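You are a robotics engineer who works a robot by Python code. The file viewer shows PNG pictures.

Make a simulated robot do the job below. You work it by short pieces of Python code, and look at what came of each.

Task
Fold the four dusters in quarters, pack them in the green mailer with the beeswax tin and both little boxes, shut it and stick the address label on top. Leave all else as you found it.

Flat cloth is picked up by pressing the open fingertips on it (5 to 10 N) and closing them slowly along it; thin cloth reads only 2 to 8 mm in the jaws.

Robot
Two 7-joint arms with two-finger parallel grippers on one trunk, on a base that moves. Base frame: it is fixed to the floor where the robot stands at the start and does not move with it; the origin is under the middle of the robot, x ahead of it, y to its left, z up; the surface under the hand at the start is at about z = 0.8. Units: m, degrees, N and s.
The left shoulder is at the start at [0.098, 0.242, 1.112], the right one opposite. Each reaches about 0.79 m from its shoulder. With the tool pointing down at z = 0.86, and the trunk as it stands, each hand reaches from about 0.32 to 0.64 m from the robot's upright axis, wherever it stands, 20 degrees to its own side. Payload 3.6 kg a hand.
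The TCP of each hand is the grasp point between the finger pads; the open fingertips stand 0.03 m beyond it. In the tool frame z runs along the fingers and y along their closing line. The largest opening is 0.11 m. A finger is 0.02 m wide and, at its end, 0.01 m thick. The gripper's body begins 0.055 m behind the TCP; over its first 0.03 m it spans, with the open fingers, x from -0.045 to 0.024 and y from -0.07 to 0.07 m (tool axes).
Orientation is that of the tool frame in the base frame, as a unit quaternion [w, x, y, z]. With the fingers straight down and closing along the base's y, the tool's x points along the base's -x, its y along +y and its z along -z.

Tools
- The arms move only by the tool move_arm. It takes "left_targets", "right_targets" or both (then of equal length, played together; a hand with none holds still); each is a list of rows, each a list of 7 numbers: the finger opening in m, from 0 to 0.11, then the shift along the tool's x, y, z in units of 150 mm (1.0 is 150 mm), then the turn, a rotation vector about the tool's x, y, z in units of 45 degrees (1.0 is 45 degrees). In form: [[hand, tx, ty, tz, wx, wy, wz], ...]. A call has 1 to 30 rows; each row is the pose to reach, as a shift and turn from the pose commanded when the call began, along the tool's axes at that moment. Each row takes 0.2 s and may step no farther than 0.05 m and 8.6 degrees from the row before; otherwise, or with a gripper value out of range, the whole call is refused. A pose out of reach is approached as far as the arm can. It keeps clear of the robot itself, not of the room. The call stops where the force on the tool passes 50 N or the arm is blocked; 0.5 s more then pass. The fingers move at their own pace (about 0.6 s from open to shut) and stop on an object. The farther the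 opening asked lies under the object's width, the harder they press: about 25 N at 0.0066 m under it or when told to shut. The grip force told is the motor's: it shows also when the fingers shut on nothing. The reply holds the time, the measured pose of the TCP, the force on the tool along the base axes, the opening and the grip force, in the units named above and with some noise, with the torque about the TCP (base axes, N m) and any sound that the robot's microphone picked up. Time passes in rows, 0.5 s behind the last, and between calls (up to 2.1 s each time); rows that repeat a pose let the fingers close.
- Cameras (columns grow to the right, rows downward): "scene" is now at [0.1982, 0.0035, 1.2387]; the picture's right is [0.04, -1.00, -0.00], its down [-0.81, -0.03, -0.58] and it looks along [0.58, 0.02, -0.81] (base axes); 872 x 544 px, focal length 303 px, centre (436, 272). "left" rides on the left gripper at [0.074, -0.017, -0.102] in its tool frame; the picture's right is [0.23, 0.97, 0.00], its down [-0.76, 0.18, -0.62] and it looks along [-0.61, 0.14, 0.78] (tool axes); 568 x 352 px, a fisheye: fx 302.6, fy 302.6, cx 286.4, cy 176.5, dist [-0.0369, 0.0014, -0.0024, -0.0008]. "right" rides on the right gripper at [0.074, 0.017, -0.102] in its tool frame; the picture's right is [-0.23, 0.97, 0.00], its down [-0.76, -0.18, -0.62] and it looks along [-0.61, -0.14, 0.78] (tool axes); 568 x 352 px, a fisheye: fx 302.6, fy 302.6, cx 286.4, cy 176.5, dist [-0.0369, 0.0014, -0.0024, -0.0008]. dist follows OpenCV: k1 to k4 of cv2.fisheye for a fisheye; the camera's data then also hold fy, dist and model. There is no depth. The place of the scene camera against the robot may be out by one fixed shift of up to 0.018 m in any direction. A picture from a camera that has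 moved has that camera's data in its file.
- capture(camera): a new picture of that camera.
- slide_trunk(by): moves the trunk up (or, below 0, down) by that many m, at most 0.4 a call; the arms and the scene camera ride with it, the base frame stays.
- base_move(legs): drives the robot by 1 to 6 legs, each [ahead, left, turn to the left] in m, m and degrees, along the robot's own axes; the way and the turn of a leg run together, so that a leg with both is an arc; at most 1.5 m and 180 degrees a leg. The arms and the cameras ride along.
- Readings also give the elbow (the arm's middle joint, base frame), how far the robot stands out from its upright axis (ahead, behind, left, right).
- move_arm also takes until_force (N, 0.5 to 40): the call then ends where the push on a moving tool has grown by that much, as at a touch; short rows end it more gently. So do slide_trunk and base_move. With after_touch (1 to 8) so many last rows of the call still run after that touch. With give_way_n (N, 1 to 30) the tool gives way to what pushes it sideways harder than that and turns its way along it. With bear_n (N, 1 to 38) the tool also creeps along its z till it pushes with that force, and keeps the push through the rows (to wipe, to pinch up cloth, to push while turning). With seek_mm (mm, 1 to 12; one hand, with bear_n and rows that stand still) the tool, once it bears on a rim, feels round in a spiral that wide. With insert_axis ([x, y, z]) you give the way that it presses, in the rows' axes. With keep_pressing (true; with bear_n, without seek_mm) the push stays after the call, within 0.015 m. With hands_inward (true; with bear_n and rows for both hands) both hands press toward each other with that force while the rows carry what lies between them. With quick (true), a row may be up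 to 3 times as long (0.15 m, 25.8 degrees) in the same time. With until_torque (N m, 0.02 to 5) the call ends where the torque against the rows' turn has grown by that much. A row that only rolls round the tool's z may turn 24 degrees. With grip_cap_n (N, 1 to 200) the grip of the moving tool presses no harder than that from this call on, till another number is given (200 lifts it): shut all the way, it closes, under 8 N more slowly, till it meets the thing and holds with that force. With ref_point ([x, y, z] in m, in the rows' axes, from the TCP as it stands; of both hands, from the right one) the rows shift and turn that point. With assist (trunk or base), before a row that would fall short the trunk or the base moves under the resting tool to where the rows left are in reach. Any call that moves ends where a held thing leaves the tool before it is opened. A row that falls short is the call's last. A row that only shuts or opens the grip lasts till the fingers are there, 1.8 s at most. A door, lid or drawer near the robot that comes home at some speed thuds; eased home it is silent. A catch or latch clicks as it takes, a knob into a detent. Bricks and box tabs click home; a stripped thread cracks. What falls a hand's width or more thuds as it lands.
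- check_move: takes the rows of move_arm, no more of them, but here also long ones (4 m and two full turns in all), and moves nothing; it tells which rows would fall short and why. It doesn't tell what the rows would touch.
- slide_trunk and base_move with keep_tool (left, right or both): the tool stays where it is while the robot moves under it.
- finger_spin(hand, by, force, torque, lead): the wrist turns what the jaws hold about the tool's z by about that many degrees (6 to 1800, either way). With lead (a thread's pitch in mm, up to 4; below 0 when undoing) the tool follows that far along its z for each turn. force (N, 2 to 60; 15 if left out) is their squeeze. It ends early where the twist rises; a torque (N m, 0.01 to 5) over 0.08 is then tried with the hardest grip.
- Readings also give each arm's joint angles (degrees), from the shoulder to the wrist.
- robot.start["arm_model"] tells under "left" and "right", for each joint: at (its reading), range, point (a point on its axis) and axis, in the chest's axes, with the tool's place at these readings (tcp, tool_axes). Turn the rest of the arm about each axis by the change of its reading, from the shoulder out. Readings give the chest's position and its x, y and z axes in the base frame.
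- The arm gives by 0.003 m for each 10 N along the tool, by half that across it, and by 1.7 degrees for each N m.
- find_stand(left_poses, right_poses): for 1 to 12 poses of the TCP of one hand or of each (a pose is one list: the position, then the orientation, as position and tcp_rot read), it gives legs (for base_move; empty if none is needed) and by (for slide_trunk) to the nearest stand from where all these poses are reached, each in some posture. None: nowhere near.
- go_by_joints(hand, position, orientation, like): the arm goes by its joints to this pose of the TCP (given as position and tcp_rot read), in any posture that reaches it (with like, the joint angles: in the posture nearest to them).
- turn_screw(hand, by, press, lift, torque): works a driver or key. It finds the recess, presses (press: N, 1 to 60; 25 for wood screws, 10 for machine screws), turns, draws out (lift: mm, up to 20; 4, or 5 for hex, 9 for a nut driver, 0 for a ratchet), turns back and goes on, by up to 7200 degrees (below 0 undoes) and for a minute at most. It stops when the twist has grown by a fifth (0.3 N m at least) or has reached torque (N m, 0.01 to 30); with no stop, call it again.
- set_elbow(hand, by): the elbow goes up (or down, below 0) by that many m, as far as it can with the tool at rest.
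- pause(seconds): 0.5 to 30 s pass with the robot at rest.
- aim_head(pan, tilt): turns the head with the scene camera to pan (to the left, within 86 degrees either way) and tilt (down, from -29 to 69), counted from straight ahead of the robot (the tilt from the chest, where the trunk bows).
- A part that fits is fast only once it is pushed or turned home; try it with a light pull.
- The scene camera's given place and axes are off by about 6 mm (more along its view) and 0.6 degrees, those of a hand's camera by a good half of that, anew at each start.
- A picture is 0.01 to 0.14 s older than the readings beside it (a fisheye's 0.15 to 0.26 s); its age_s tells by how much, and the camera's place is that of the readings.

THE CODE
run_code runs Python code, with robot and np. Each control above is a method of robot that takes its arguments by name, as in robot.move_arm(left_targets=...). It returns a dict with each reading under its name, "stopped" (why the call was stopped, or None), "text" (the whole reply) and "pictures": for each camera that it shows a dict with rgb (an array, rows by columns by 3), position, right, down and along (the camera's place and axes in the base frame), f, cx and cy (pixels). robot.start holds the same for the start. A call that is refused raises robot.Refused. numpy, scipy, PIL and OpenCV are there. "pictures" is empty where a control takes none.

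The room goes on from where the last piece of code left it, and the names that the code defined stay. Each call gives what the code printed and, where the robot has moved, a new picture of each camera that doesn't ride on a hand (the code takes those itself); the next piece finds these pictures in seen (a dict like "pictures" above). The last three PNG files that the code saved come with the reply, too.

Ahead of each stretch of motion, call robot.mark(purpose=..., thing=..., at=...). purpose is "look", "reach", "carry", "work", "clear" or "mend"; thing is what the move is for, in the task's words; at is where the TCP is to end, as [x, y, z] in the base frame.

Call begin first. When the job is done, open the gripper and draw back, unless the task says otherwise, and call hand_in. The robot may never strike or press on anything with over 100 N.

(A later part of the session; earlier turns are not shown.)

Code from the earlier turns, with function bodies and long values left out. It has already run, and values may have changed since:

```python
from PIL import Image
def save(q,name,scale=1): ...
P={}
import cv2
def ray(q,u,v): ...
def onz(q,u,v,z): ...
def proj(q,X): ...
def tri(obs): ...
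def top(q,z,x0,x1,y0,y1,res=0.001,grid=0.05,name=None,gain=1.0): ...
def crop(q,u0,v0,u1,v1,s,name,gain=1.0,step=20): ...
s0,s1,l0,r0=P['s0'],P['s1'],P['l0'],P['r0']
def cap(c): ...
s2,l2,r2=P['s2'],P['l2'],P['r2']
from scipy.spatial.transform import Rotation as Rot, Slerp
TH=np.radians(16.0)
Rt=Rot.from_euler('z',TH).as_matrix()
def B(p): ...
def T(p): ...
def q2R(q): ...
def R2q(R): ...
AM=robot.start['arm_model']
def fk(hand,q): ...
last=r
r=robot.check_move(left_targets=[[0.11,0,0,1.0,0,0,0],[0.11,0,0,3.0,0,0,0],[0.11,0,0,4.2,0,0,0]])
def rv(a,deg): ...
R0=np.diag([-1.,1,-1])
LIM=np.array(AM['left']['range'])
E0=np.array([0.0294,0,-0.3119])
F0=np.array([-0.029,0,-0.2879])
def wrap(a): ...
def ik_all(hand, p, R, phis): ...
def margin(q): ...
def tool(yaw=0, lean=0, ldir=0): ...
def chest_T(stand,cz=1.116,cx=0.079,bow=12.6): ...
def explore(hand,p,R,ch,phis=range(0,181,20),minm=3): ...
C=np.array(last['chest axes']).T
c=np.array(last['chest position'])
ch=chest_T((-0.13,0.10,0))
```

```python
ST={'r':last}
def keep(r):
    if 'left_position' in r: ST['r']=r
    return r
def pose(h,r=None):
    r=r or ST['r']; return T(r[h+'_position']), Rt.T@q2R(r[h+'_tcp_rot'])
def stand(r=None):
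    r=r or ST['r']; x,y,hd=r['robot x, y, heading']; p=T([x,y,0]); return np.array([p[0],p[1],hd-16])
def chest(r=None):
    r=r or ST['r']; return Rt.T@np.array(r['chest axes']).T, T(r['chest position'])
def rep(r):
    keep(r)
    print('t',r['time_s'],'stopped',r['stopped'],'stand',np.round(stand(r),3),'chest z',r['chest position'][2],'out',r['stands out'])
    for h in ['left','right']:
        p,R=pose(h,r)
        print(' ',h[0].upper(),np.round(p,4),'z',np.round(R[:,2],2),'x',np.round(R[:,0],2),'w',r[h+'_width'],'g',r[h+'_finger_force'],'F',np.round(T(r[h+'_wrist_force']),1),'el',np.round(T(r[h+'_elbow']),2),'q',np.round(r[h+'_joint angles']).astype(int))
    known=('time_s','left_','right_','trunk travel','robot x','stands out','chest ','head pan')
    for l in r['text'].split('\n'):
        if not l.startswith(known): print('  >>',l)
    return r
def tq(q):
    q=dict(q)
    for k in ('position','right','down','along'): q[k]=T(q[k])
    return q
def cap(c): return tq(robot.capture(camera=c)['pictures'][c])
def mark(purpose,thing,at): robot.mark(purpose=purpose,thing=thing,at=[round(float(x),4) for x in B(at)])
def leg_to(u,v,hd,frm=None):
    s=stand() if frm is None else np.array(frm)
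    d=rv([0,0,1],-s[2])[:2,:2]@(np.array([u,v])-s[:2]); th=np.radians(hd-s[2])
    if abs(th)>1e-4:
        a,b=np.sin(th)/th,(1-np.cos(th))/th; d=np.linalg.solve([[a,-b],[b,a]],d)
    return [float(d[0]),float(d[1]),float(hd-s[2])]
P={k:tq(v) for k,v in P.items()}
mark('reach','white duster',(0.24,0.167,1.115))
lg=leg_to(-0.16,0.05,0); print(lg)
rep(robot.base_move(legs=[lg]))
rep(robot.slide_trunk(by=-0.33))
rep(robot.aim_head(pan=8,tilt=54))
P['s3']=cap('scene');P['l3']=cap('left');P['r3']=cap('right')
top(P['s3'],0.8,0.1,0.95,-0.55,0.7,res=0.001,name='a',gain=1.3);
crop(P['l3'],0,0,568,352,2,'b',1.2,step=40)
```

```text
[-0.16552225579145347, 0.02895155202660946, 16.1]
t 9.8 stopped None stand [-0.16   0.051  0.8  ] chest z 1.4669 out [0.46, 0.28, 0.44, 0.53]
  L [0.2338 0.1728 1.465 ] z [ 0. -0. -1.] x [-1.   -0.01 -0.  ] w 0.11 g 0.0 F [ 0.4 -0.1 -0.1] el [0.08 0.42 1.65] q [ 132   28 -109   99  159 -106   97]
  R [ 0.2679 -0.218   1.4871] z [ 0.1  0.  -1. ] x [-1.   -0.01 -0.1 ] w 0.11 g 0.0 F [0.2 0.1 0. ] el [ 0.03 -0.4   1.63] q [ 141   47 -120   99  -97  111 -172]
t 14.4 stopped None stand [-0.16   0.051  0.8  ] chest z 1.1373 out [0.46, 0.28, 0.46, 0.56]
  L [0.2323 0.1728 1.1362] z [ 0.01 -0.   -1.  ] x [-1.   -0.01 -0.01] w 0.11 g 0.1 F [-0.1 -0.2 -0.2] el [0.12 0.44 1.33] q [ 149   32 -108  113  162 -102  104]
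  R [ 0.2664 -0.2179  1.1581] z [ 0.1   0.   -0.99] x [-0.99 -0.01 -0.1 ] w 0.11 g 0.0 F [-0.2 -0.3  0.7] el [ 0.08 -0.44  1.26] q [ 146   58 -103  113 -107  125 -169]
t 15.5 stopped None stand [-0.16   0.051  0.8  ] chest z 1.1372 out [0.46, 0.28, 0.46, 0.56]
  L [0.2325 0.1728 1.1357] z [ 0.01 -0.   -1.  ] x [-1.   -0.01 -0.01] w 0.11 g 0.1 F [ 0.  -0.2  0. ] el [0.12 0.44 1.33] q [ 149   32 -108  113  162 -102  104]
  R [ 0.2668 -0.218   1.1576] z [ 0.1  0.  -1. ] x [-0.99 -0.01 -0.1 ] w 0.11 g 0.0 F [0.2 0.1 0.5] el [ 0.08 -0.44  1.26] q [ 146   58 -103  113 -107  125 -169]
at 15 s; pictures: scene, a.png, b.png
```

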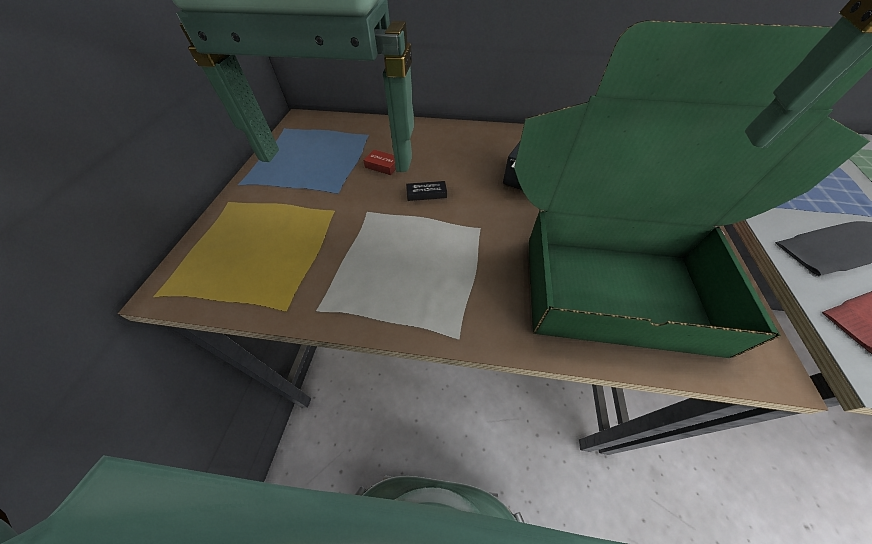

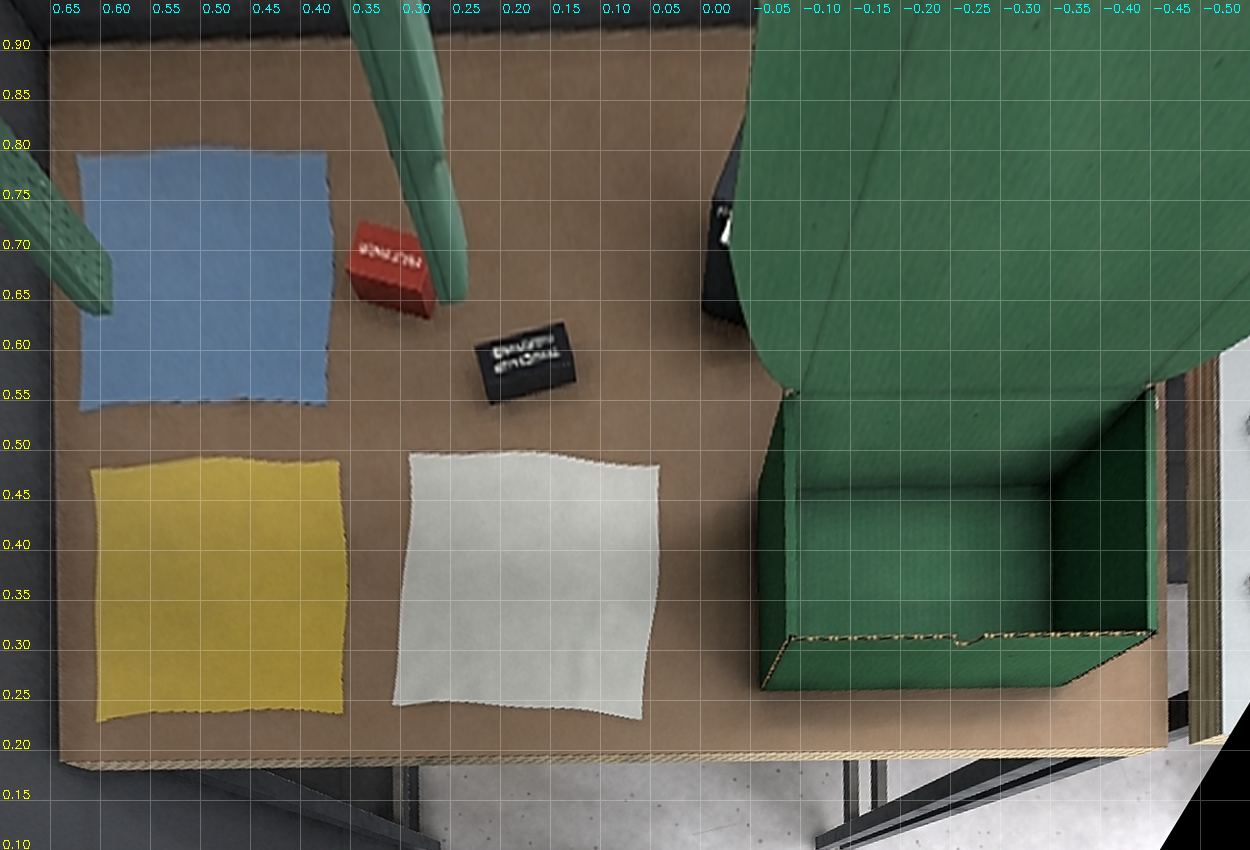

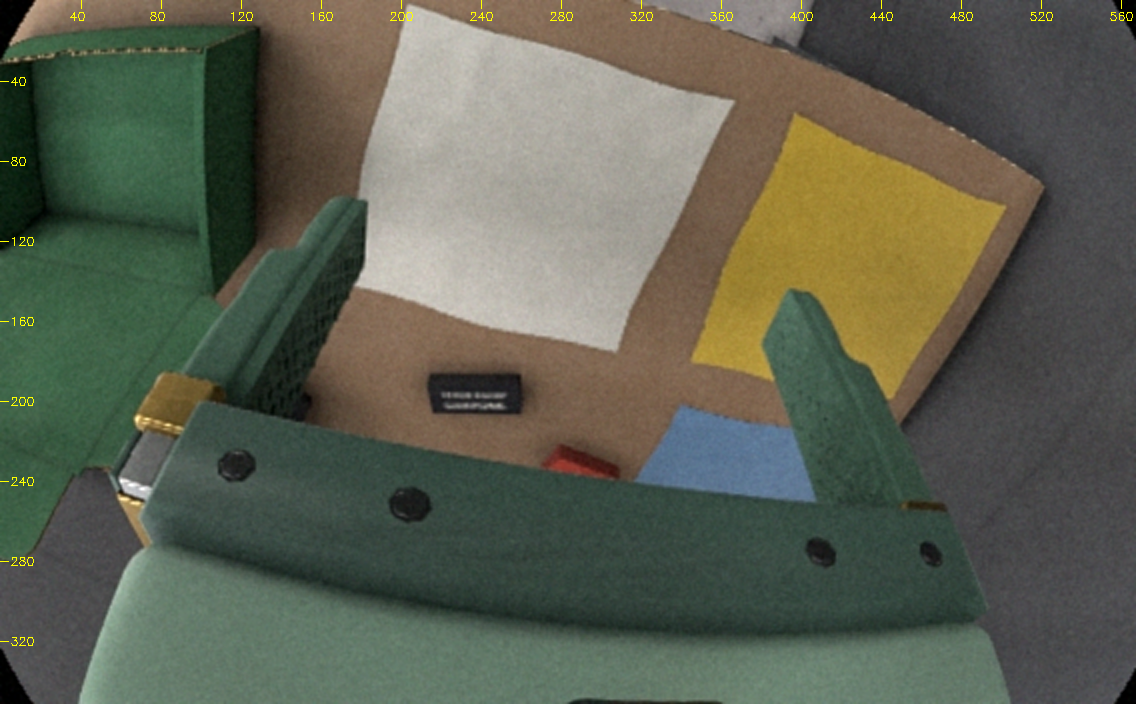

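```python
def cloth(q,seed,z=0.802,box=(0.1,0.95,-0.5,0.7),res=0.0005,tol=None):
    x0,x1,y0,y1=box
    im=top(q,z,x0,x1,y0,y1,res=res,grid=0)
    lab=cv2.cvtColor(cv2.GaussianBlur(im,(0,0),1.0),cv2.COLOR_RGB2LAB).astype(float)
    def px(p): return int((x1-p[0])/res),int((y1-p[1])/res)
    r_,c_=px(seed); ref=np.median(lab[r_-15:r_+15,c_-15:c_+15].reshape(-1,3),0)
    r2_,c2_=px((0.36,0.0)); tb=np.median(lab[r2_-15:r2_+15,c2_-15:c2_+15].reshape(-1,3),0)
    w=np.array([0.35,1,1]); d=(lab-ref)*w; e=(tb-ref)*w
    m=(np.linalg.norm(d,axis=-1)<0.55*np.linalg.norm(e)).astype(np.uint8)
    n,l=cv2.connectedComponents(m); m=(l==l[r_,c_]).astype(np.uint8)
    ct=max(cv2.findContours(m,cv2.RETR_EXTERNAL,cv2.CHAIN_APPROX_NONE)[0],key=len)[:,0,:]
    pts=np.stack([x1-ct[:,1]*res,y1-ct[:,0]*res],1)
    cs={k:pts[np.argmax(pts@np.array(d))] for k,d in dict(nr=(-1,-1),nl=(-1,1),fl=(1,1),fr=(1,-1)).items()}
    return cs,pts
for nm in ['s3','l3']:
    for sd in [(0.36,0.17),(0.36,0.48)]:
        cs,pts=cloth(P[nm],sd); print(nm,cs)
        if sd[1]<0.3:
            for v in (0.07,0.09,0.25,0.27):
                s=pts[np.abs(pts[:,1]-v)<0.002]; print('   v',v,s[:,0].min().round(4),s[:,0].max().round(4))
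# fingertips in scene picture
pl,Rl=pose('left')
for sy in (1,-1):
    for sx in (1,-1):
        print(proj(P['s3'],pl+Rl@np.array([sx*0.01,sy*0.055,0.03])),proj(P['l3'],pl+Rl@np.array([sx*0.01,sy*0.055,0.03])))
crop(P['s3'],230,110,440,200,6,'a',1.3,step=10)
top(P['l3'],0.802,0.15,0.6,-0.1,0.65,res=0.0006,name='b',gain=1.1);
```

```text
s3 {'nr': array([0.229, 0.059]), 'nl': array([0.2445, 0.307 ]), 'fl': array([0.496, 0.29 ]), 'fr': array([0.484, 0.041])}
   v 0.07 0.2305 0.4845
   v 0.09 0.2345 0.486
   v 0.25 0.2475 0.4945
   v 0.27 0.2475 0.496
s3 {'nr': array([0.2365, 0.356 ]), 'nl': array([0.2285, 0.602 ]), 'fl': array([0.4785, 0.608 ]), 'fr': array([0.4865, 0.36  ])}
l3 {'nr': array([0.216, 0.046]), 'nl': array([0.2355, 0.2965]), 'fl': array([0.488, 0.275]), 'fr': array([0.471, 0.029])}
   v 0.07 0.2195 0.474
   v 0.09 0.224 0.4775
   v 0.25 0.239 0.4875
   v 0.27 0.237 0.4885
l3 {'nr': array([0.2285, 0.346 ]), 'nl': array([0.2265, 0.594 ]), 'fl': array([0.478 , 0.5935]), 'fr': array([0.4795, 0.345 ])}
[278.6963 170.2852] [391.0697 138.5641]
[288.8021 156.2508] [377.0995 167.7684]
[408.2314 182.0877] [181.1552  95.6099]
[412.8587 167.0123] [179.3093 130.0084]
at 15 s; pictures: a.png, b.png
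```

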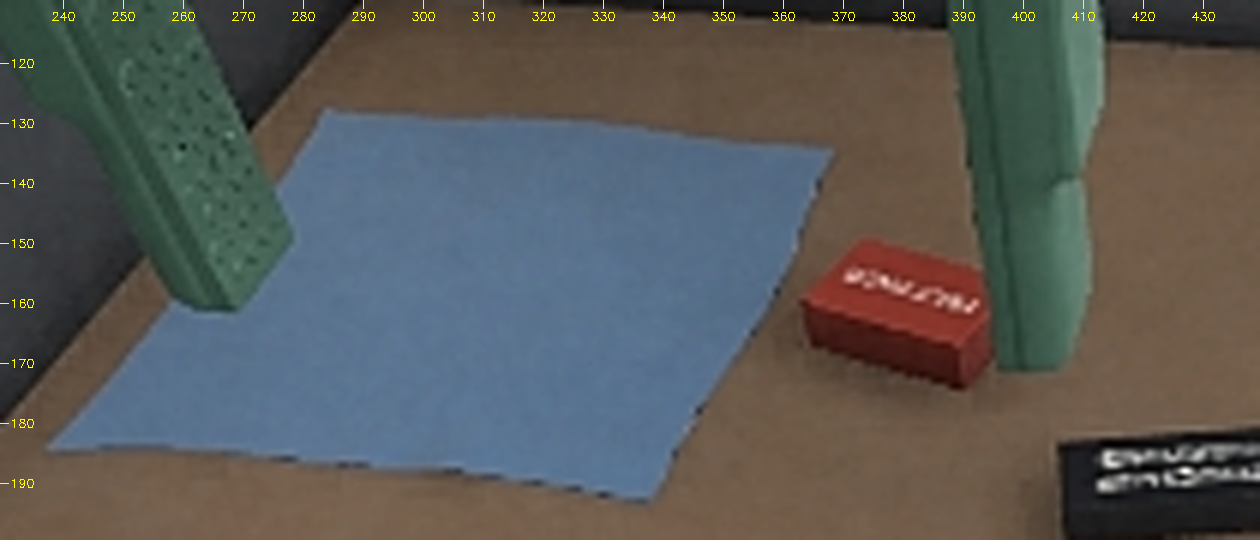

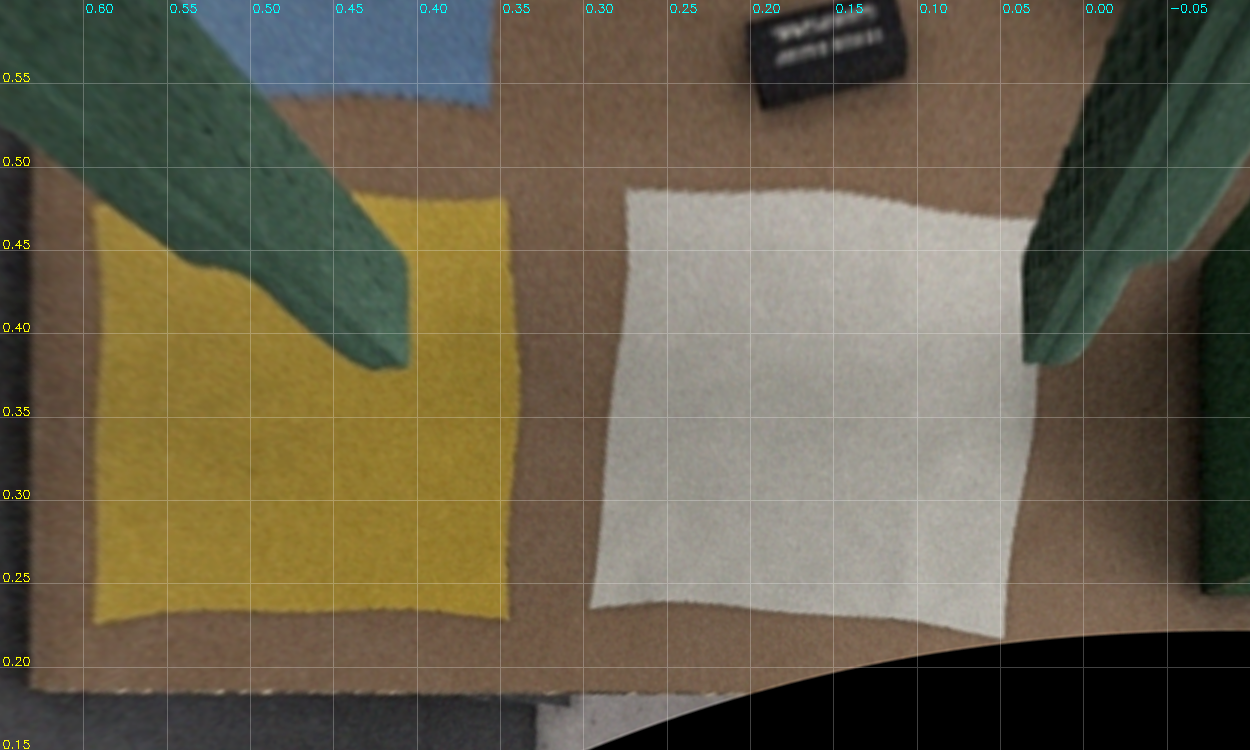

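```python
from scipy.optimize import least_squares
vis={'w':dict(s0='fr fl nr',s1='fr fl nl',s2='fr fl',s3='nr nl fl fr',l0='fr fl',l2='fr fl',l3='nr nl fl'),
     'y':dict(s0='fr',s1='fr fl',s2='fr fl',s3='nr nl fl fr',l0='fr',l2='fr fl',l3='nr nl fr fl'),
     'b':dict(s0='nr fr fl',s1='nr nl fl fr',s2='nr nl fl fr',s3='nr nl fl fr',l0='nr nl fl fr',l2='nr nl fl fr')}
seeds={'w':(0.44,0.15),'y':(0.45,0.40),'b':(0.62,0.45)}
OBS=[];X0={}
for c_,d in vis.items():
    for nm,ks in d.items():
        cs,pts=cloth(P[nm],seeds[c_],box=(0.1,0.95,-0.1,0.7))
        for k in ks.split():
            X=np.array([*cs[k],0.802]); OBS.append((nm,c_+k,proj(P[nm],X))); X0.setdefault(c_+k,[]).append(X)
for k,v in X0.items(): print(k,np.round(np.ptp(np.array(v),axis=0)[:2],3),end='; ')
keys=list(X0)
HD={'0':-16.1,'1':-16.1,'2':-16.1,'3':0.8}
def fixcam(q,par,hd=0):
    q=dict(q); A=np.stack([q['right'],q['down'],q['along']],1)
    q['position']=q['position']+A@par[:3]+(rv([0,0,1],hd)@par[6:9] if len(par)>6 else 0)
    A=A@Rot.from_rotvec(par[3:6]).as_matrix(); q['right'],q['down'],q['along']=A[:,0],A[:,1],A[:,2]
    return q
pr,Rr=pose('right')
tipsL=[((1,1),(393.5,144.5),(268,161)),((-1,1),(380.5,171),(278,149.5)),((1,-1),(183,100),(399,171)),((-1,-1),(182,133),None)]
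tipsR=[((1,1),(391.5,104)),((-1,1),(393,137)),((1,-1),(182.5,148.5)),((-1,-1),(196,175))]
def res(x):
    ps,pl_,pr_,z,od,tp=x[:9],x[9:15],x[15:21],x[21],x[22:25],x[25:27]; X=x[27:].reshape(-1,2); out=[]
    cams={nm:fixcam(P[nm],ps if nm[0]=='s' else pl_,HD[nm[1]]) for nm in ['s0','s1','s2','s3','l0','l2','l3']}
    for nm,k,uv in OBS:
        Y=np.array([*X[keys.index(k)],z])
        if nm[1]!='3': Y=rv([0,0,1],od[2])@Y+[od[0],od[1],0]
        out+=list(np.clip(proj(cams[nm],Y)-uv,-30,30)/0.8)
    for (sx,sy),ul,us in tipsL:
        Y=pl+Rl@np.array([sx*tp[0],sy*0.055,tp[1]]); out+=list((proj(cams['l3'],Y)-ul)/1.0)
        if us: out+=list((proj(cams['s3'],Y)-us)/1.5)
    for (sx,sy),ul in tipsR:
        Y=pr+Rr@np.array([sx*tp[0],sy*0.055,tp[1]]); out+=list((proj(fixcam(P['r3'],pr_),Y)-ul)/1.0)
    out+=list(ps[:3]/0.004)+list(ps[3:6]/0.007)+list(ps[6:]/0.01)+list(pl_[:3]/0.002)+list(pl_[3:]/0.004)+list(pr_[:3]/0.002)+list(pr_[3:]/0.004)
    out+=[(z-0.802)/0.01,od[0]/0.004,od[1]/0.004,od[2]/0.3,(tp[0]-0.01)/0.001,(tp[1]-0.03)/0.001]
    return np.array(out)
x0=np.concatenate([np.zeros(21),[0.802],np.zeros(3),[0.01,0.03],np.array([np.median(X0[k],0)[:2] for k in keys]).ravel()])
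sol=least_squares(res,x0,loss='soft_l1',x_scale=0.01); x=sol.x
print('\nrms',np.sqrt(np.mean(sol.fun**2)),'scene',x[:9],'\nleft',x[9:15],'\nright',x[15:21],'z',x[21],'od',x[22:25],'tip',x[25:27])
for k,X in zip(keys,x[27:].reshape(-1,2)): print(k,X)
CAL={'scene':x[:9].copy(),'left':x[9:15].copy(),'right':x[15:21].copy()}
```

```text
wfr [0.408 0.141]; wfl [0.516 0.426]; wnr [0.098 0.158]; wnl [0.009 0.012]; yfr [0.129 0.336]; yfl [0.018 0.014]; ynr [0.007 0.01 ]; ynl [0.001 0.008]; bnr [0.009 0.021]; bfr [0.01  0.024]; bfl [0.008 0.025]; bnl [0.003 0.017]; 
rms 11.184523771154057 scene [ 0.0019  0.003  -0.0036 -0.004   0.0063  0.0165 -0.0064 -0.0069 -0.002 ] 
left [-0.002  -0.0017  0.0002  0.0021  0.0032 -0.0023] 
right [-0.     -0.0042 -0.0012  0.0015 -0.0004  0.0018] z 0.8029878064668171 od [-0.0001  0.004  -0.1263] tip [0.0095 0.0296]
wfr [0.4655 0.0262]
wfl [0.4831 0.2731]
wnr [0.2152 0.0474]
wnl [0.2338 0.2939]
yfr [0.4762 0.3431]
yfl [0.4732 0.5903]
ynr [0.227  0.3431]
ynl [0.2244 0.59  ]
bnr [0.5324 0.3535]
bfr [0.7798 0.3502]
bfl [0.7831 0.5959]
bnl [0.5333 0.5987]
at 15 s; pictures: none, as the robot has not moved
```

```python
f=sol.fun[:2*len(OBS)].reshape(-1,2)
print([(o[0],o[1]) for o,e in zip(OBS,f) if np.abs(e).max()>3])
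OBS=[o for o,e in zip(OBS,f) if np.abs(e).max()<=3]
sol=least_squares(res,x,loss='soft_l1',x_scale=0.01); x=sol.x
print('rms',np.sqrt(np.mean(sol.fun**2)),'scene',x[:9],'\nleft',x[9:15],'\nright',x[15:21],'z',x[21],'od',x[22:25],'tip',x[25:27])
CN={k:X for k,X in zip(keys,x[27:].reshape(-1,2))}; print(CN)
CAL={'scene':x[:9].copy(),'left':x[9:15].copy(),'right':x[15:21].copy()}
def cap(c): return fixcam(tq(robot.capture(camera=c)['pictures'][c]),CAL[c],stand()[2])
for k in list(P): P[k]=fixcam(P[k],CAL[{'s':'scene','l':'left','r':'right'}[k[0]]],HD[k[1]])

from scipy.ndimage import gaussian_filter1d
def plan(wp,v=0.2,w=38,round_=0.02,start=None,nmin=2):
    # wp: {hand:[(pos,R,width),...]} same count per hand. returns {hand:[(pos,R,width)] per row}
    hs=list(wp); n=len(wp[hs[0]]); W={}
    for h in hs:
        p0,Ra=start[h][:2] if start else pose(h); w0=start[h][2] if start else GW[h]
        L=[(p0,Ra,w0)]
        for p,R,g in wp[h]:
            L.append((np.array(p,float) if p is not None else L[-1][0],R if R is not None else L[-1][1],g if g is not None else L[-1][2]))
        W[h]=L
    dt=[max(1e-3,*[max(np.linalg.norm(W[h][i+1][0]-W[h][i][0])/v,np.degrees(Rot.from_matrix(W[h][i][1].T@W[h][i+1][1]).magnitude())/w) for h in hs]) for i in range(n)]
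    ts=np.concatenate([[0],np.cumsum(dt)]); Tt=ts[-1]
    N=max(nmin,int(np.ceil((Tt+0.3)/0.2))); tau=np.arange(1,N+1)/N
    ta=min(0.5,0.3/(N*0.2)); vm=1/(1-ta)
    s=np.where(tau<ta,0.5*vm*tau**2/ta,np.where(tau>1-ta,1-0.5*vm*(1-tau)**2/ta,vm*(tau-ta/2)))*Tt; s=np.clip(s,0,Tt)
    tf=np.linspace(0,Tt,600); out={}
    for h in hs:
        Pp=np.array([a[0] for a in W[h]]); pf=np.stack([np.interp(tf,ts,Pp[:,k]) for k in range(3)],1)
        sg=min(round_/v/(Tt/599),150)
        if sg>0.5:
            ext=np.concatenate([2*pf[0]-pf[:0:-1],pf,2*pf[-1]-pf[-2::-1]]); pf=gaussian_filter1d(ext,sg,axis=0,truncate=3)[599:1199]
        ps=np.stack([np.interp(s,tf,pf[:,k]) for k in range(3)],1); ps[-1]=Pp[-1]
        Rs=Slerp(ts,Rot.from_matrix([a[1] for a in W[h]]))(s).as_matrix()
        gs=[W[h][min(n,int(np.searchsorted(ts,si-1e-9)))][2] if si>0 else W[h][1][2] for si in s]
        out[h]=list(zip(ps,Rs,gs))
    return out
GW={'left':0.11,'right':0.11}
def rows(h,L,ref=None):
    p0,Ra=ref or pose(h)
    return [[float(np.clip(g,0,0.11)),*[float(a) for a in Ra.T@(p-p0)/0.15],*[float(a) for a in Rot.from_matrix(Ra.T@R).as_rotvec()/np.radians(45)]] for p,R,g in L]
def check(pl):
    n=len(next(iter(pl.values()))); idx=np.unique(np.linspace(0,n-1,min(n,30)).round().astype(int))
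    r=robot.check_move(**{h+'_targets':rows(h,[L[i] for i in idx]) for h,L in pl.items()}); print('check:',n,'rows',r['text']); return r['text'].startswith('every')
def run(pl,quiet=False,**kw):
    n=len(next(iter(pl.values()))); k=int(np.ceil(n/30)); m=int(np.ceil(n/k))
    for i in range(0,n,m):
        r=keep(robot.move_arm(**{h+'_targets':rows(h,L[i:i+m]) for h,L in pl.items()},**kw))
        for h,L in pl.items(): GW[h]=L[min(i+m,n)-1][2]
        if r['stopped']: break
    if not quiet or r['stopped']: rep(r)
    return r
def cat(*pls): return {h:sum([list(p[h]) for p in pls],[]) for h in pls[0]}
def end(pl): return {h:L[-1] for h,L in pl.items()}
Ry=tool(-94)
pL=np.array([0.236+0.035,0.262,0.87]); pR=np.array([0.222+0.035,0.082,0.87])
pl_=plan({'left':[((0.26,0.25,1.05),tool(-40),0.05),(pL,Ry,0.05)],'right':[((0.25,0.0,1.06),tool(-60),0.05),(pR+[0,0,0.06],Ry,0.05)][:2]})
check(pl_)
```

```text
[('s0', 'wnr'), ('s2', 'wfl'), ('l0', 'wfr'), ('l0', 'wfl'), ('l2', 'wfr'), ('l2', 'wfl'), ('l0', 'yfr'), ('l2', 'yfr'), ('l2', 'yfl')]
rms 0.548571375483393 scene [ 0.0016  0.004  -0.0035 -0.0029  0.006   0.0162 -0.0059 -0.0073 -0.0014] 
left [-0.0022 -0.0017  0.0003  0.0016  0.004  -0.0009] 
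right [-0.     -0.0042 -0.0012  0.0015 -0.0004  0.0018] z 0.803820291876082 od [-0.0002  0.0031 -0.0925] tip [0.0095 0.0296]
{'wfr': array([0.4653, 0.0265]), 'wfl': array([0.4828, 0.273 ]), 'wnr': array([0.2151, 0.0478]), 'wnl': array([0.2338, 0.2939]), 'yfr': array([0.4757, 0.343 ]), 'yfl': array([0.4725, 0.5896]), 'ynr': array([0.227, 0.343]), 'ynl': array([0.2245, 0.5898]), 'bnr': array([0.5325, 0.3537]), 'bfr': array([0.78  , 0.3506]), 'bfl': array([0.7836, 0.5963]), 'bnl': array([0.5339, 0.5993])}
check: 17 rows every row is in reach
at 15 s; pictures: scene
```

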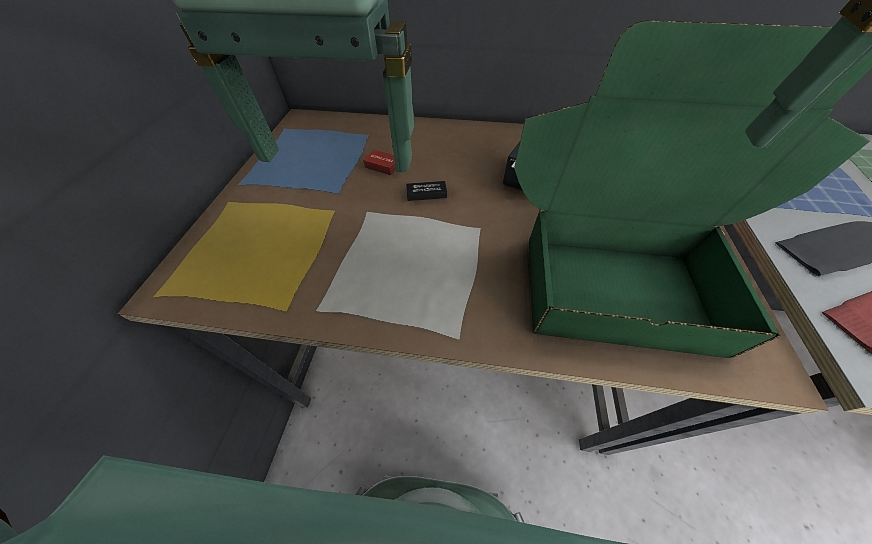

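```python
Ry=tool(-94.8)
pL=np.array([0.236+0.033,0.264,0.865]); pR=np.array([0.222+0.033,0.076,0.865])
pl_=plan({'left':[((0.262,0.262,1.0),tool(-60),0.05),(pL,Ry,0.05)],'right':[((0.25,0.06,1.04),tool(-70),0.05),(pR,Ry,0.05)]},round_=0.04)
if check(pl_):
    mark('reach','white duster',(pL+pR)/2)
    run(pl_)
    def hands(tag='',s=2,g=1.15):
        for c in ['left','right']:
            P[c]=cap(c)
        im=np.concatenate([P['left']['rgb'],P['right']['rgb']],1)
        im=np.clip(cv2.resize(im,None,fx=1.5,fy=1.5,interpolation=cv2.INTER_CUBIC).astype(float)*g,0,255).astype(np.uint8)
        Image.fromarray(im).save('hands.png')
    hands()
    a=top(P['left'],0.803,0.17,0.37,0.17,0.35,res=0.0004,grid=0.02); b=top(P['right'],0.803,0.17,0.37,0.0,0.18,res=0.0004,grid=0.02)
    Image.fromarray(np.concatenate([a,b],1)).save('a.png')
```

```text
check: 16 rows every row is in reach
t 19.7 stopped None stand [-0.16   0.051  0.8  ] chest z 1.1364 out [0.49, 0.28, 0.53, 0.32]
  L [0.2678 0.2645 0.865 ] z [-0. -0. -1.] x [ 0.08  1.   -0.  ] w 0.0499 g 0.0 F [-1.2  0.8 -0.1] el [0.14 0.52 1.1 ] q [ 94  51 -96 120 110 -98   4]
  R [0.2547 0.0768 0.865 ] z [-0. -0. -1.] x [ 0.08  1.   -0.  ] w 0.0502 g 0.0 F [ 0.5 -0.   0.1] el [ 0.25 -0.21  1.1 ] q [  96   10  -99  102 -127   98  -21]
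  >> left joints allow a turn about the tool's z of: [180.0, -170.0]
  >> right joints allow a turn about the tool's z of: [210.0, -160.0]
at 20 s; pictures: scene, hands.png, a.png
```

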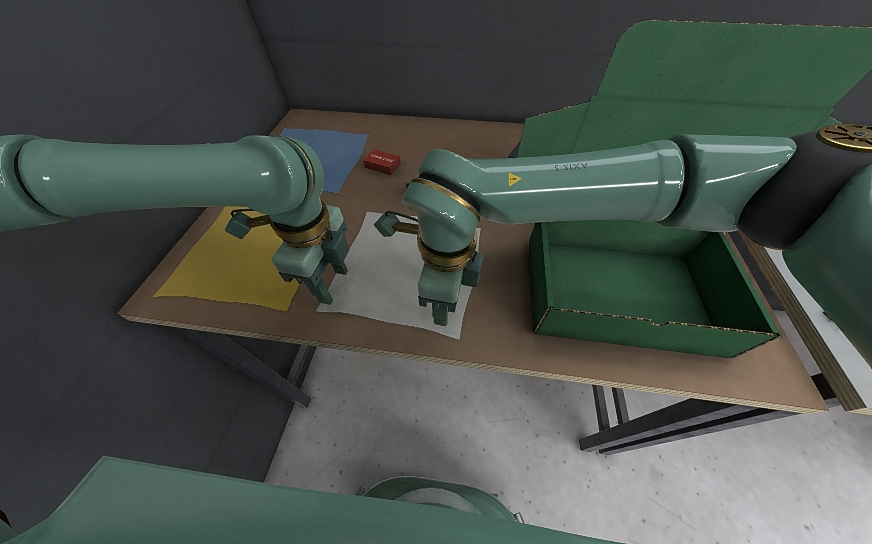

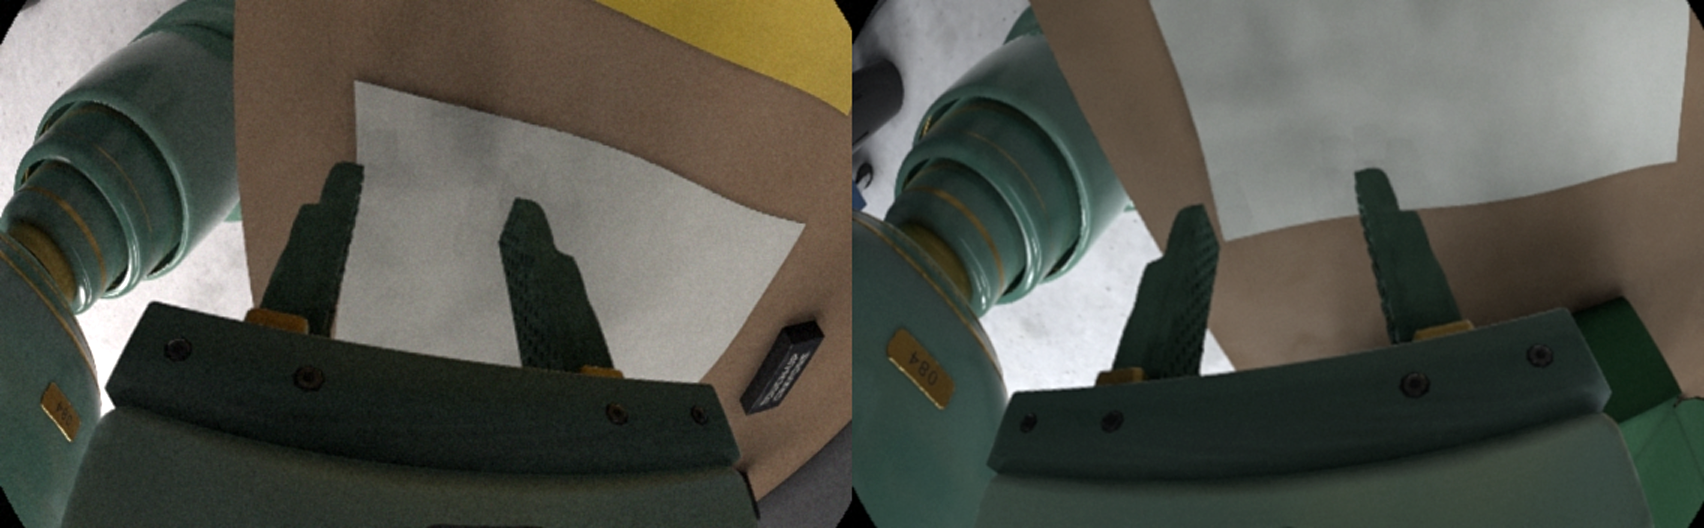

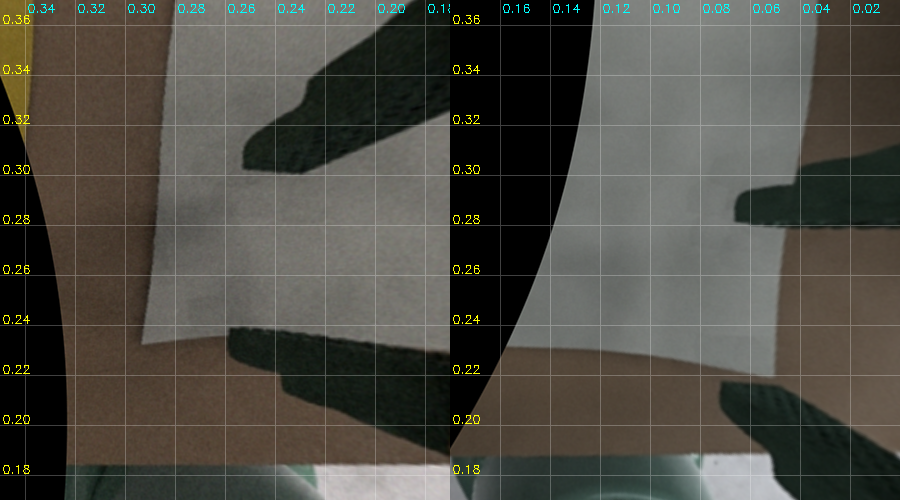

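```python
pL=np.array([0.269,0.264,0.839]); pR=np.array([0.257,0.076,0.839])
run(plan({'left':[(pL,Ry,0.05)],'right':[(pR,Ry,0.05)]},v=0.1),quiet=True)
r=rep(robot.move_arm(left_targets=[[0.05,0,0,0,0,0,0]]*6,right_targets=[[0.05,0,0,0,0,0,0]]*6,bear_n=7))
hands()
```

```text
t 22.3 stopped None stand [-0.16   0.051  0.8  ] chest z 1.1364 out [0.49, 0.28, 0.53, 0.32]
  L [0.2689 0.2636 0.832 ] z [ 0.    0.01 -1.  ] x [0.08 1.   0.01] w 0.0502 g 0.0 F [-2.3  1.5  6.4] el [0.14 0.52 1.08] q [ 89  50 -97 118 104 -96   3]
  R [0.2566 0.0755 0.8282] z [-0. -0. -1.] x [ 0.08  1.   -0.  ] w 0.0502 g 0.1 F [-0.1 -1.3  6.8] el [ 0.24 -0.21  1.08] q [  92    9 -101   99 -129   95  -21]
  >> left joints allow a turn about the tool's z of: [180.0, -170.0]
  >> right joints allow a turn about the tool's z of: [210.0, -160.0]
at 22 s; pictures: scene, hands.png
```

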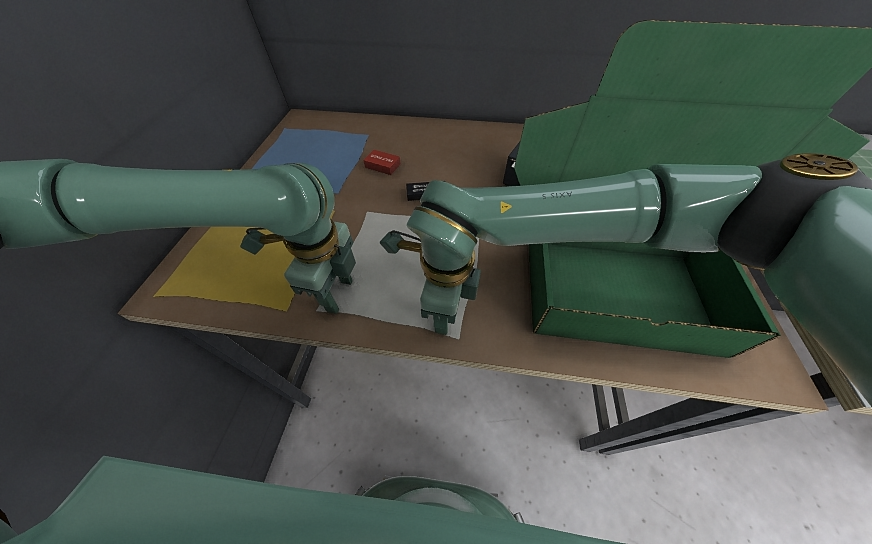

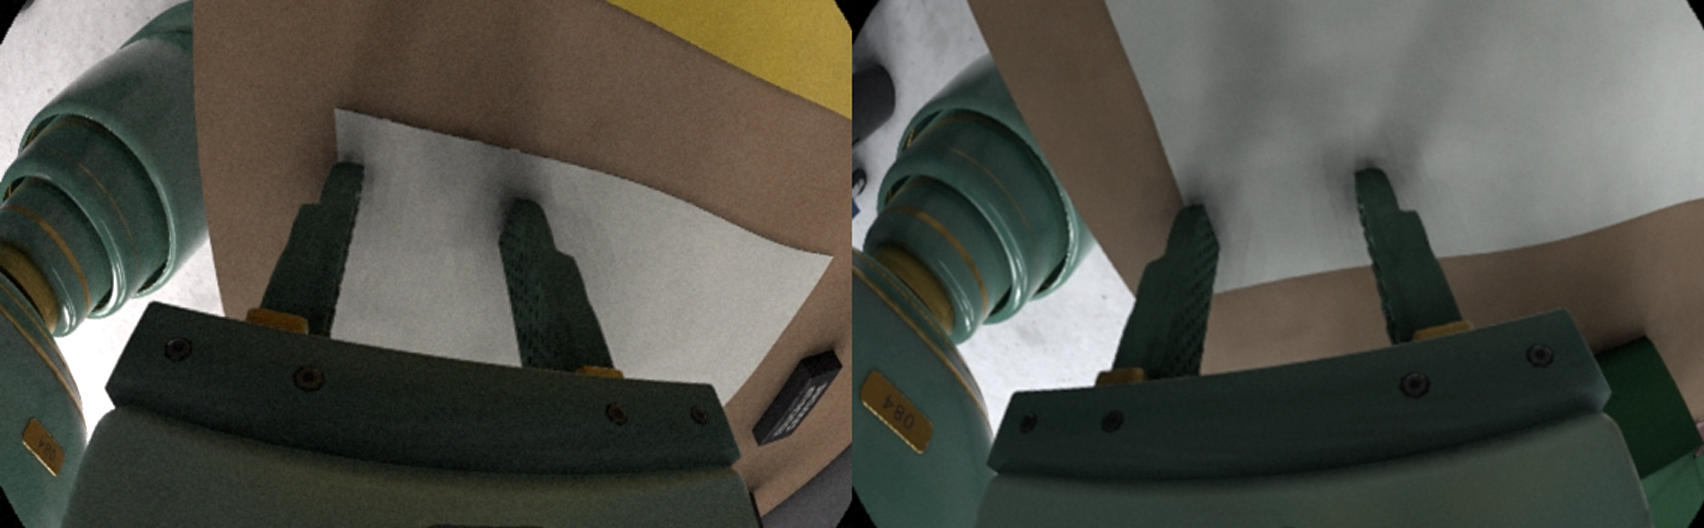

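```python
mark('work','white duster',(0.263,0.17,0.83))
rw=[[float(g),0,0,0,0,0,0] for g in np.linspace(0.05,0,9)[1:]]+[[0,0,0,0,0,0,0]]
r=rep(robot.move_arm(left_targets=rw,right_targets=rw,bear_n=7)); GW['left']=GW['right']=0
hands()
```

```text
t 30.5 stopped None stand [-0.16   0.051  0.8  ] chest z 1.1363 out [0.49, 0.28, 0.53, 0.32]
  L [0.2691 0.2639 0.832 ] z [-0.  0. -1.] x [0.09 1.   0.  ] w 0.0088 g 13.8 F [-2.6  0.7  8.4] el [0.14 0.52 1.08] q [ 89  50 -97 118 104 -95   3]
  R [0.2569 0.0758 0.8282] z [-0.    0.01 -1.  ] x [0.08 1.   0.01] w 0.0083 g 11.3 F [-0.4  0.4  6.2] el [ 0.24 -0.21  1.08] q [  92    9 -101   99 -129   94  -21]
  >> left joints allow a turn about the tool's z of: [180.0, -170.0]
  >> right joints allow a turn about the tool's z of: [210.0, -160.0]
at 31 s; pictures: scene, hands.png
```

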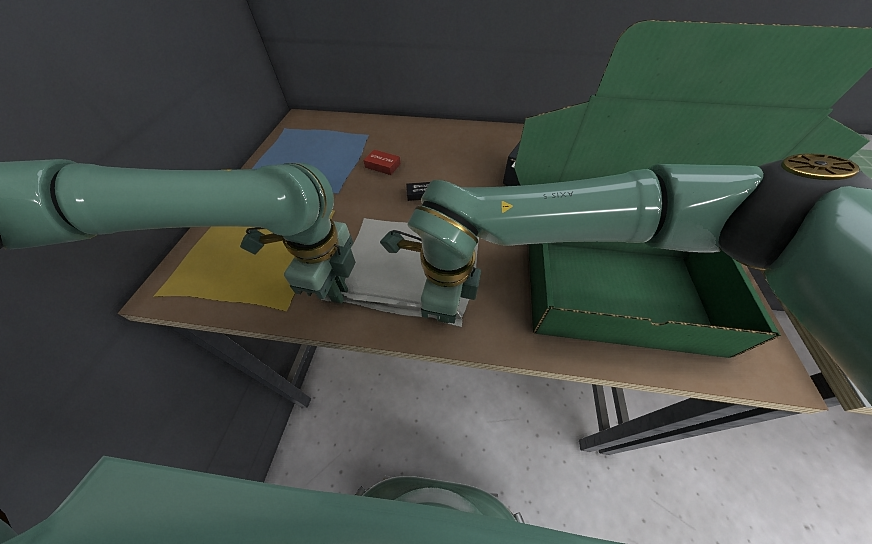

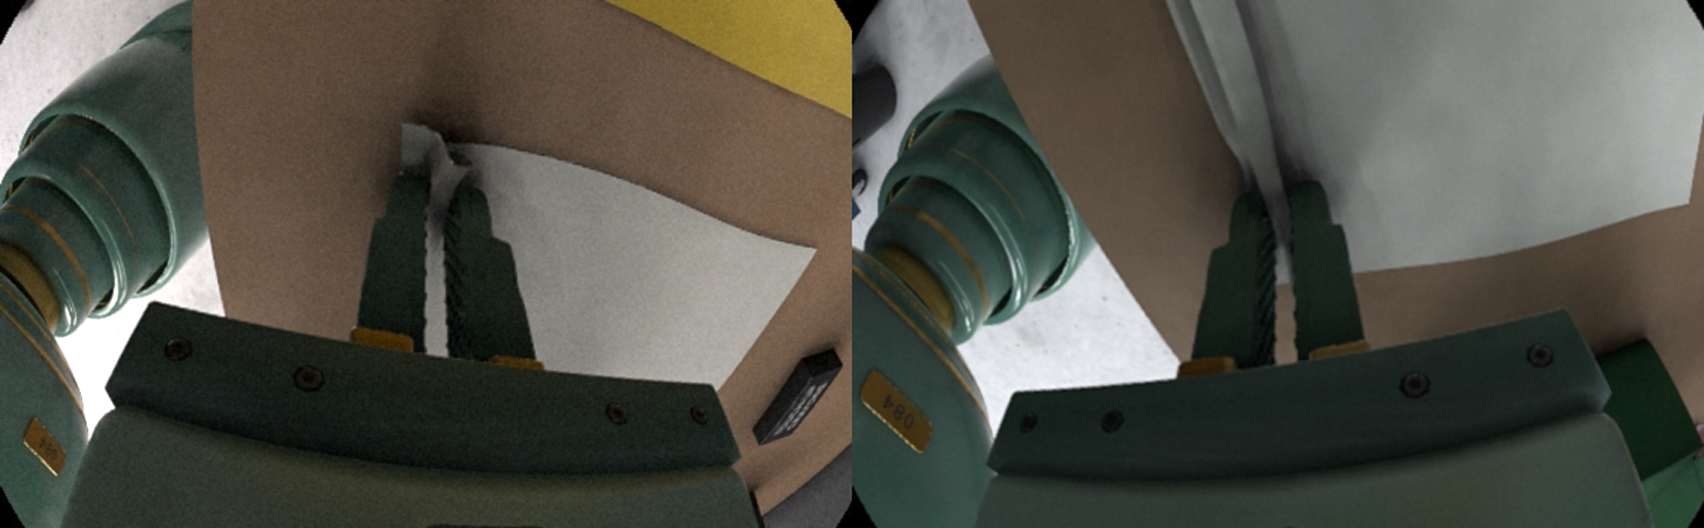

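```python
P['s']=cap('scene')
a=cv2.resize(P['left']['rgb'][60:200,230:370],None,fx=5,fy=5,interpolation=cv2.INTER_CUBIC)
b=cv2.resize(P['right']['rgb'][0:220,170:390],(700,700),interpolation=cv2.INTER_CUBIC)
Image.fromarray(np.clip(np.concatenate([a,b],1)*1.5,0,255).astype(np.uint8)).save('a.png')
top(P['s'],0.803,0.17,0.55,-0.1,0.4,res=0.0006,name='b',gain=1.3);
print(onz(P['left'],816/1.5,248/1.5,0.803),onz(P['right'],(1689-852)/1.5,203/1.5,0.803))
```

```text
[0.4589 0.2757 0.803 ] [0.439 0.034 0.803]
at 31 s; pictures: a.png, b.png
```

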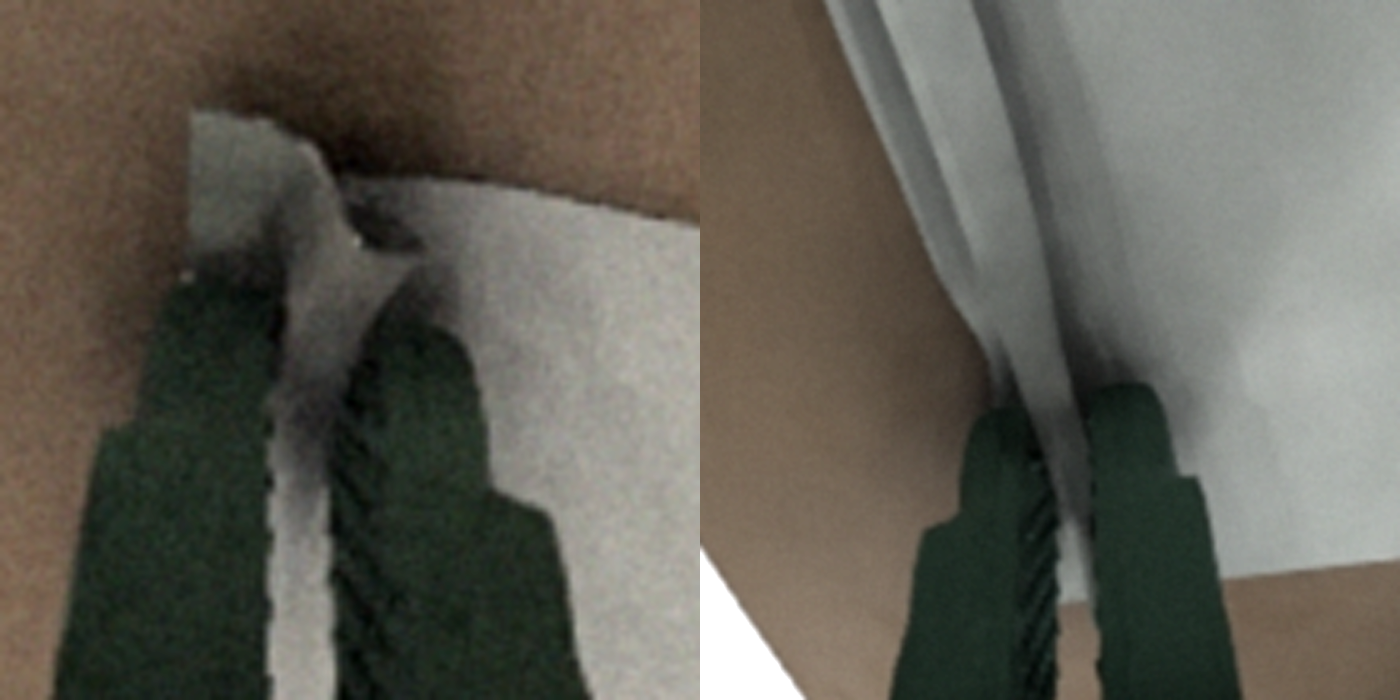

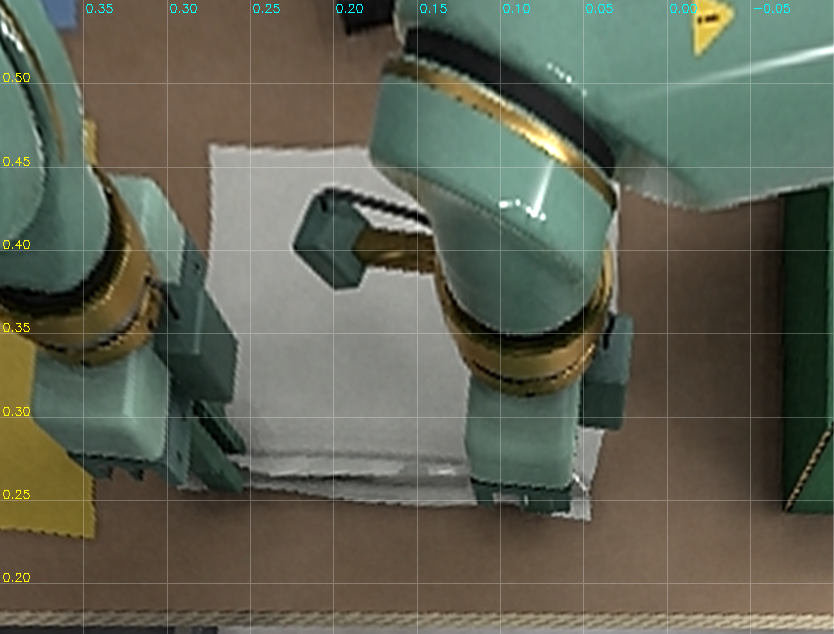

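```python
d=np.array([np.cos(np.radians(-4.8)),np.sin(np.radians(-4.8)),0]); Z=np.array([0,0,1.])
g0={h:pose(h)[0] for h in ['left','right']}
arc=[(-0.012,0.008),(-0.045,0.016),(-0.03,0.045),(0.02,0.072),(0.06,0.052),(0.085,0.018)]
pl_=plan({h:[(g0[h]+d*a+Z*b,Ry,0) for a,b in arc] for h in g0},v=0.1,round_=0.005)
if check(pl_):
    mark('work','white duster',(g0['left']+g0['right'])/2+d*0.085+Z*0.018)
    run(pl_); hands()
```

```text
check: 13 rows every row is in reach
t 33.5 stopped None stand [-0.16   0.051  0.8  ] chest z 1.1365 out [0.57, 0.28, 0.49, 0.32]
  L [0.3539 0.2568 0.8471] z [ 0. -0. -1.] x [ 0.08  1.   -0.  ] w 0.0026 g 25.6 F [-1.6  0.   0.1] el [0.17 0.48 1.08] q [ 91  41 -93  98 110 -98  -8]
  R [0.3418 0.0677 0.8441] z [ 0. -0. -1.] x [ 0.08  1.   -0.  ] w 0.0026 g 24.7 F [-0.1  0.9 -0.1] el [ 0.25 -0.2   1.1 ] q [  96    7 -101   82 -122   93  -37]
  >> left joints allow a turn about the tool's z of: [170.0, -200.0]
  >> right joints allow a turn about the tool's z of: [230.0, -140.0]
at 34 s; pictures: scene, hands.png
```

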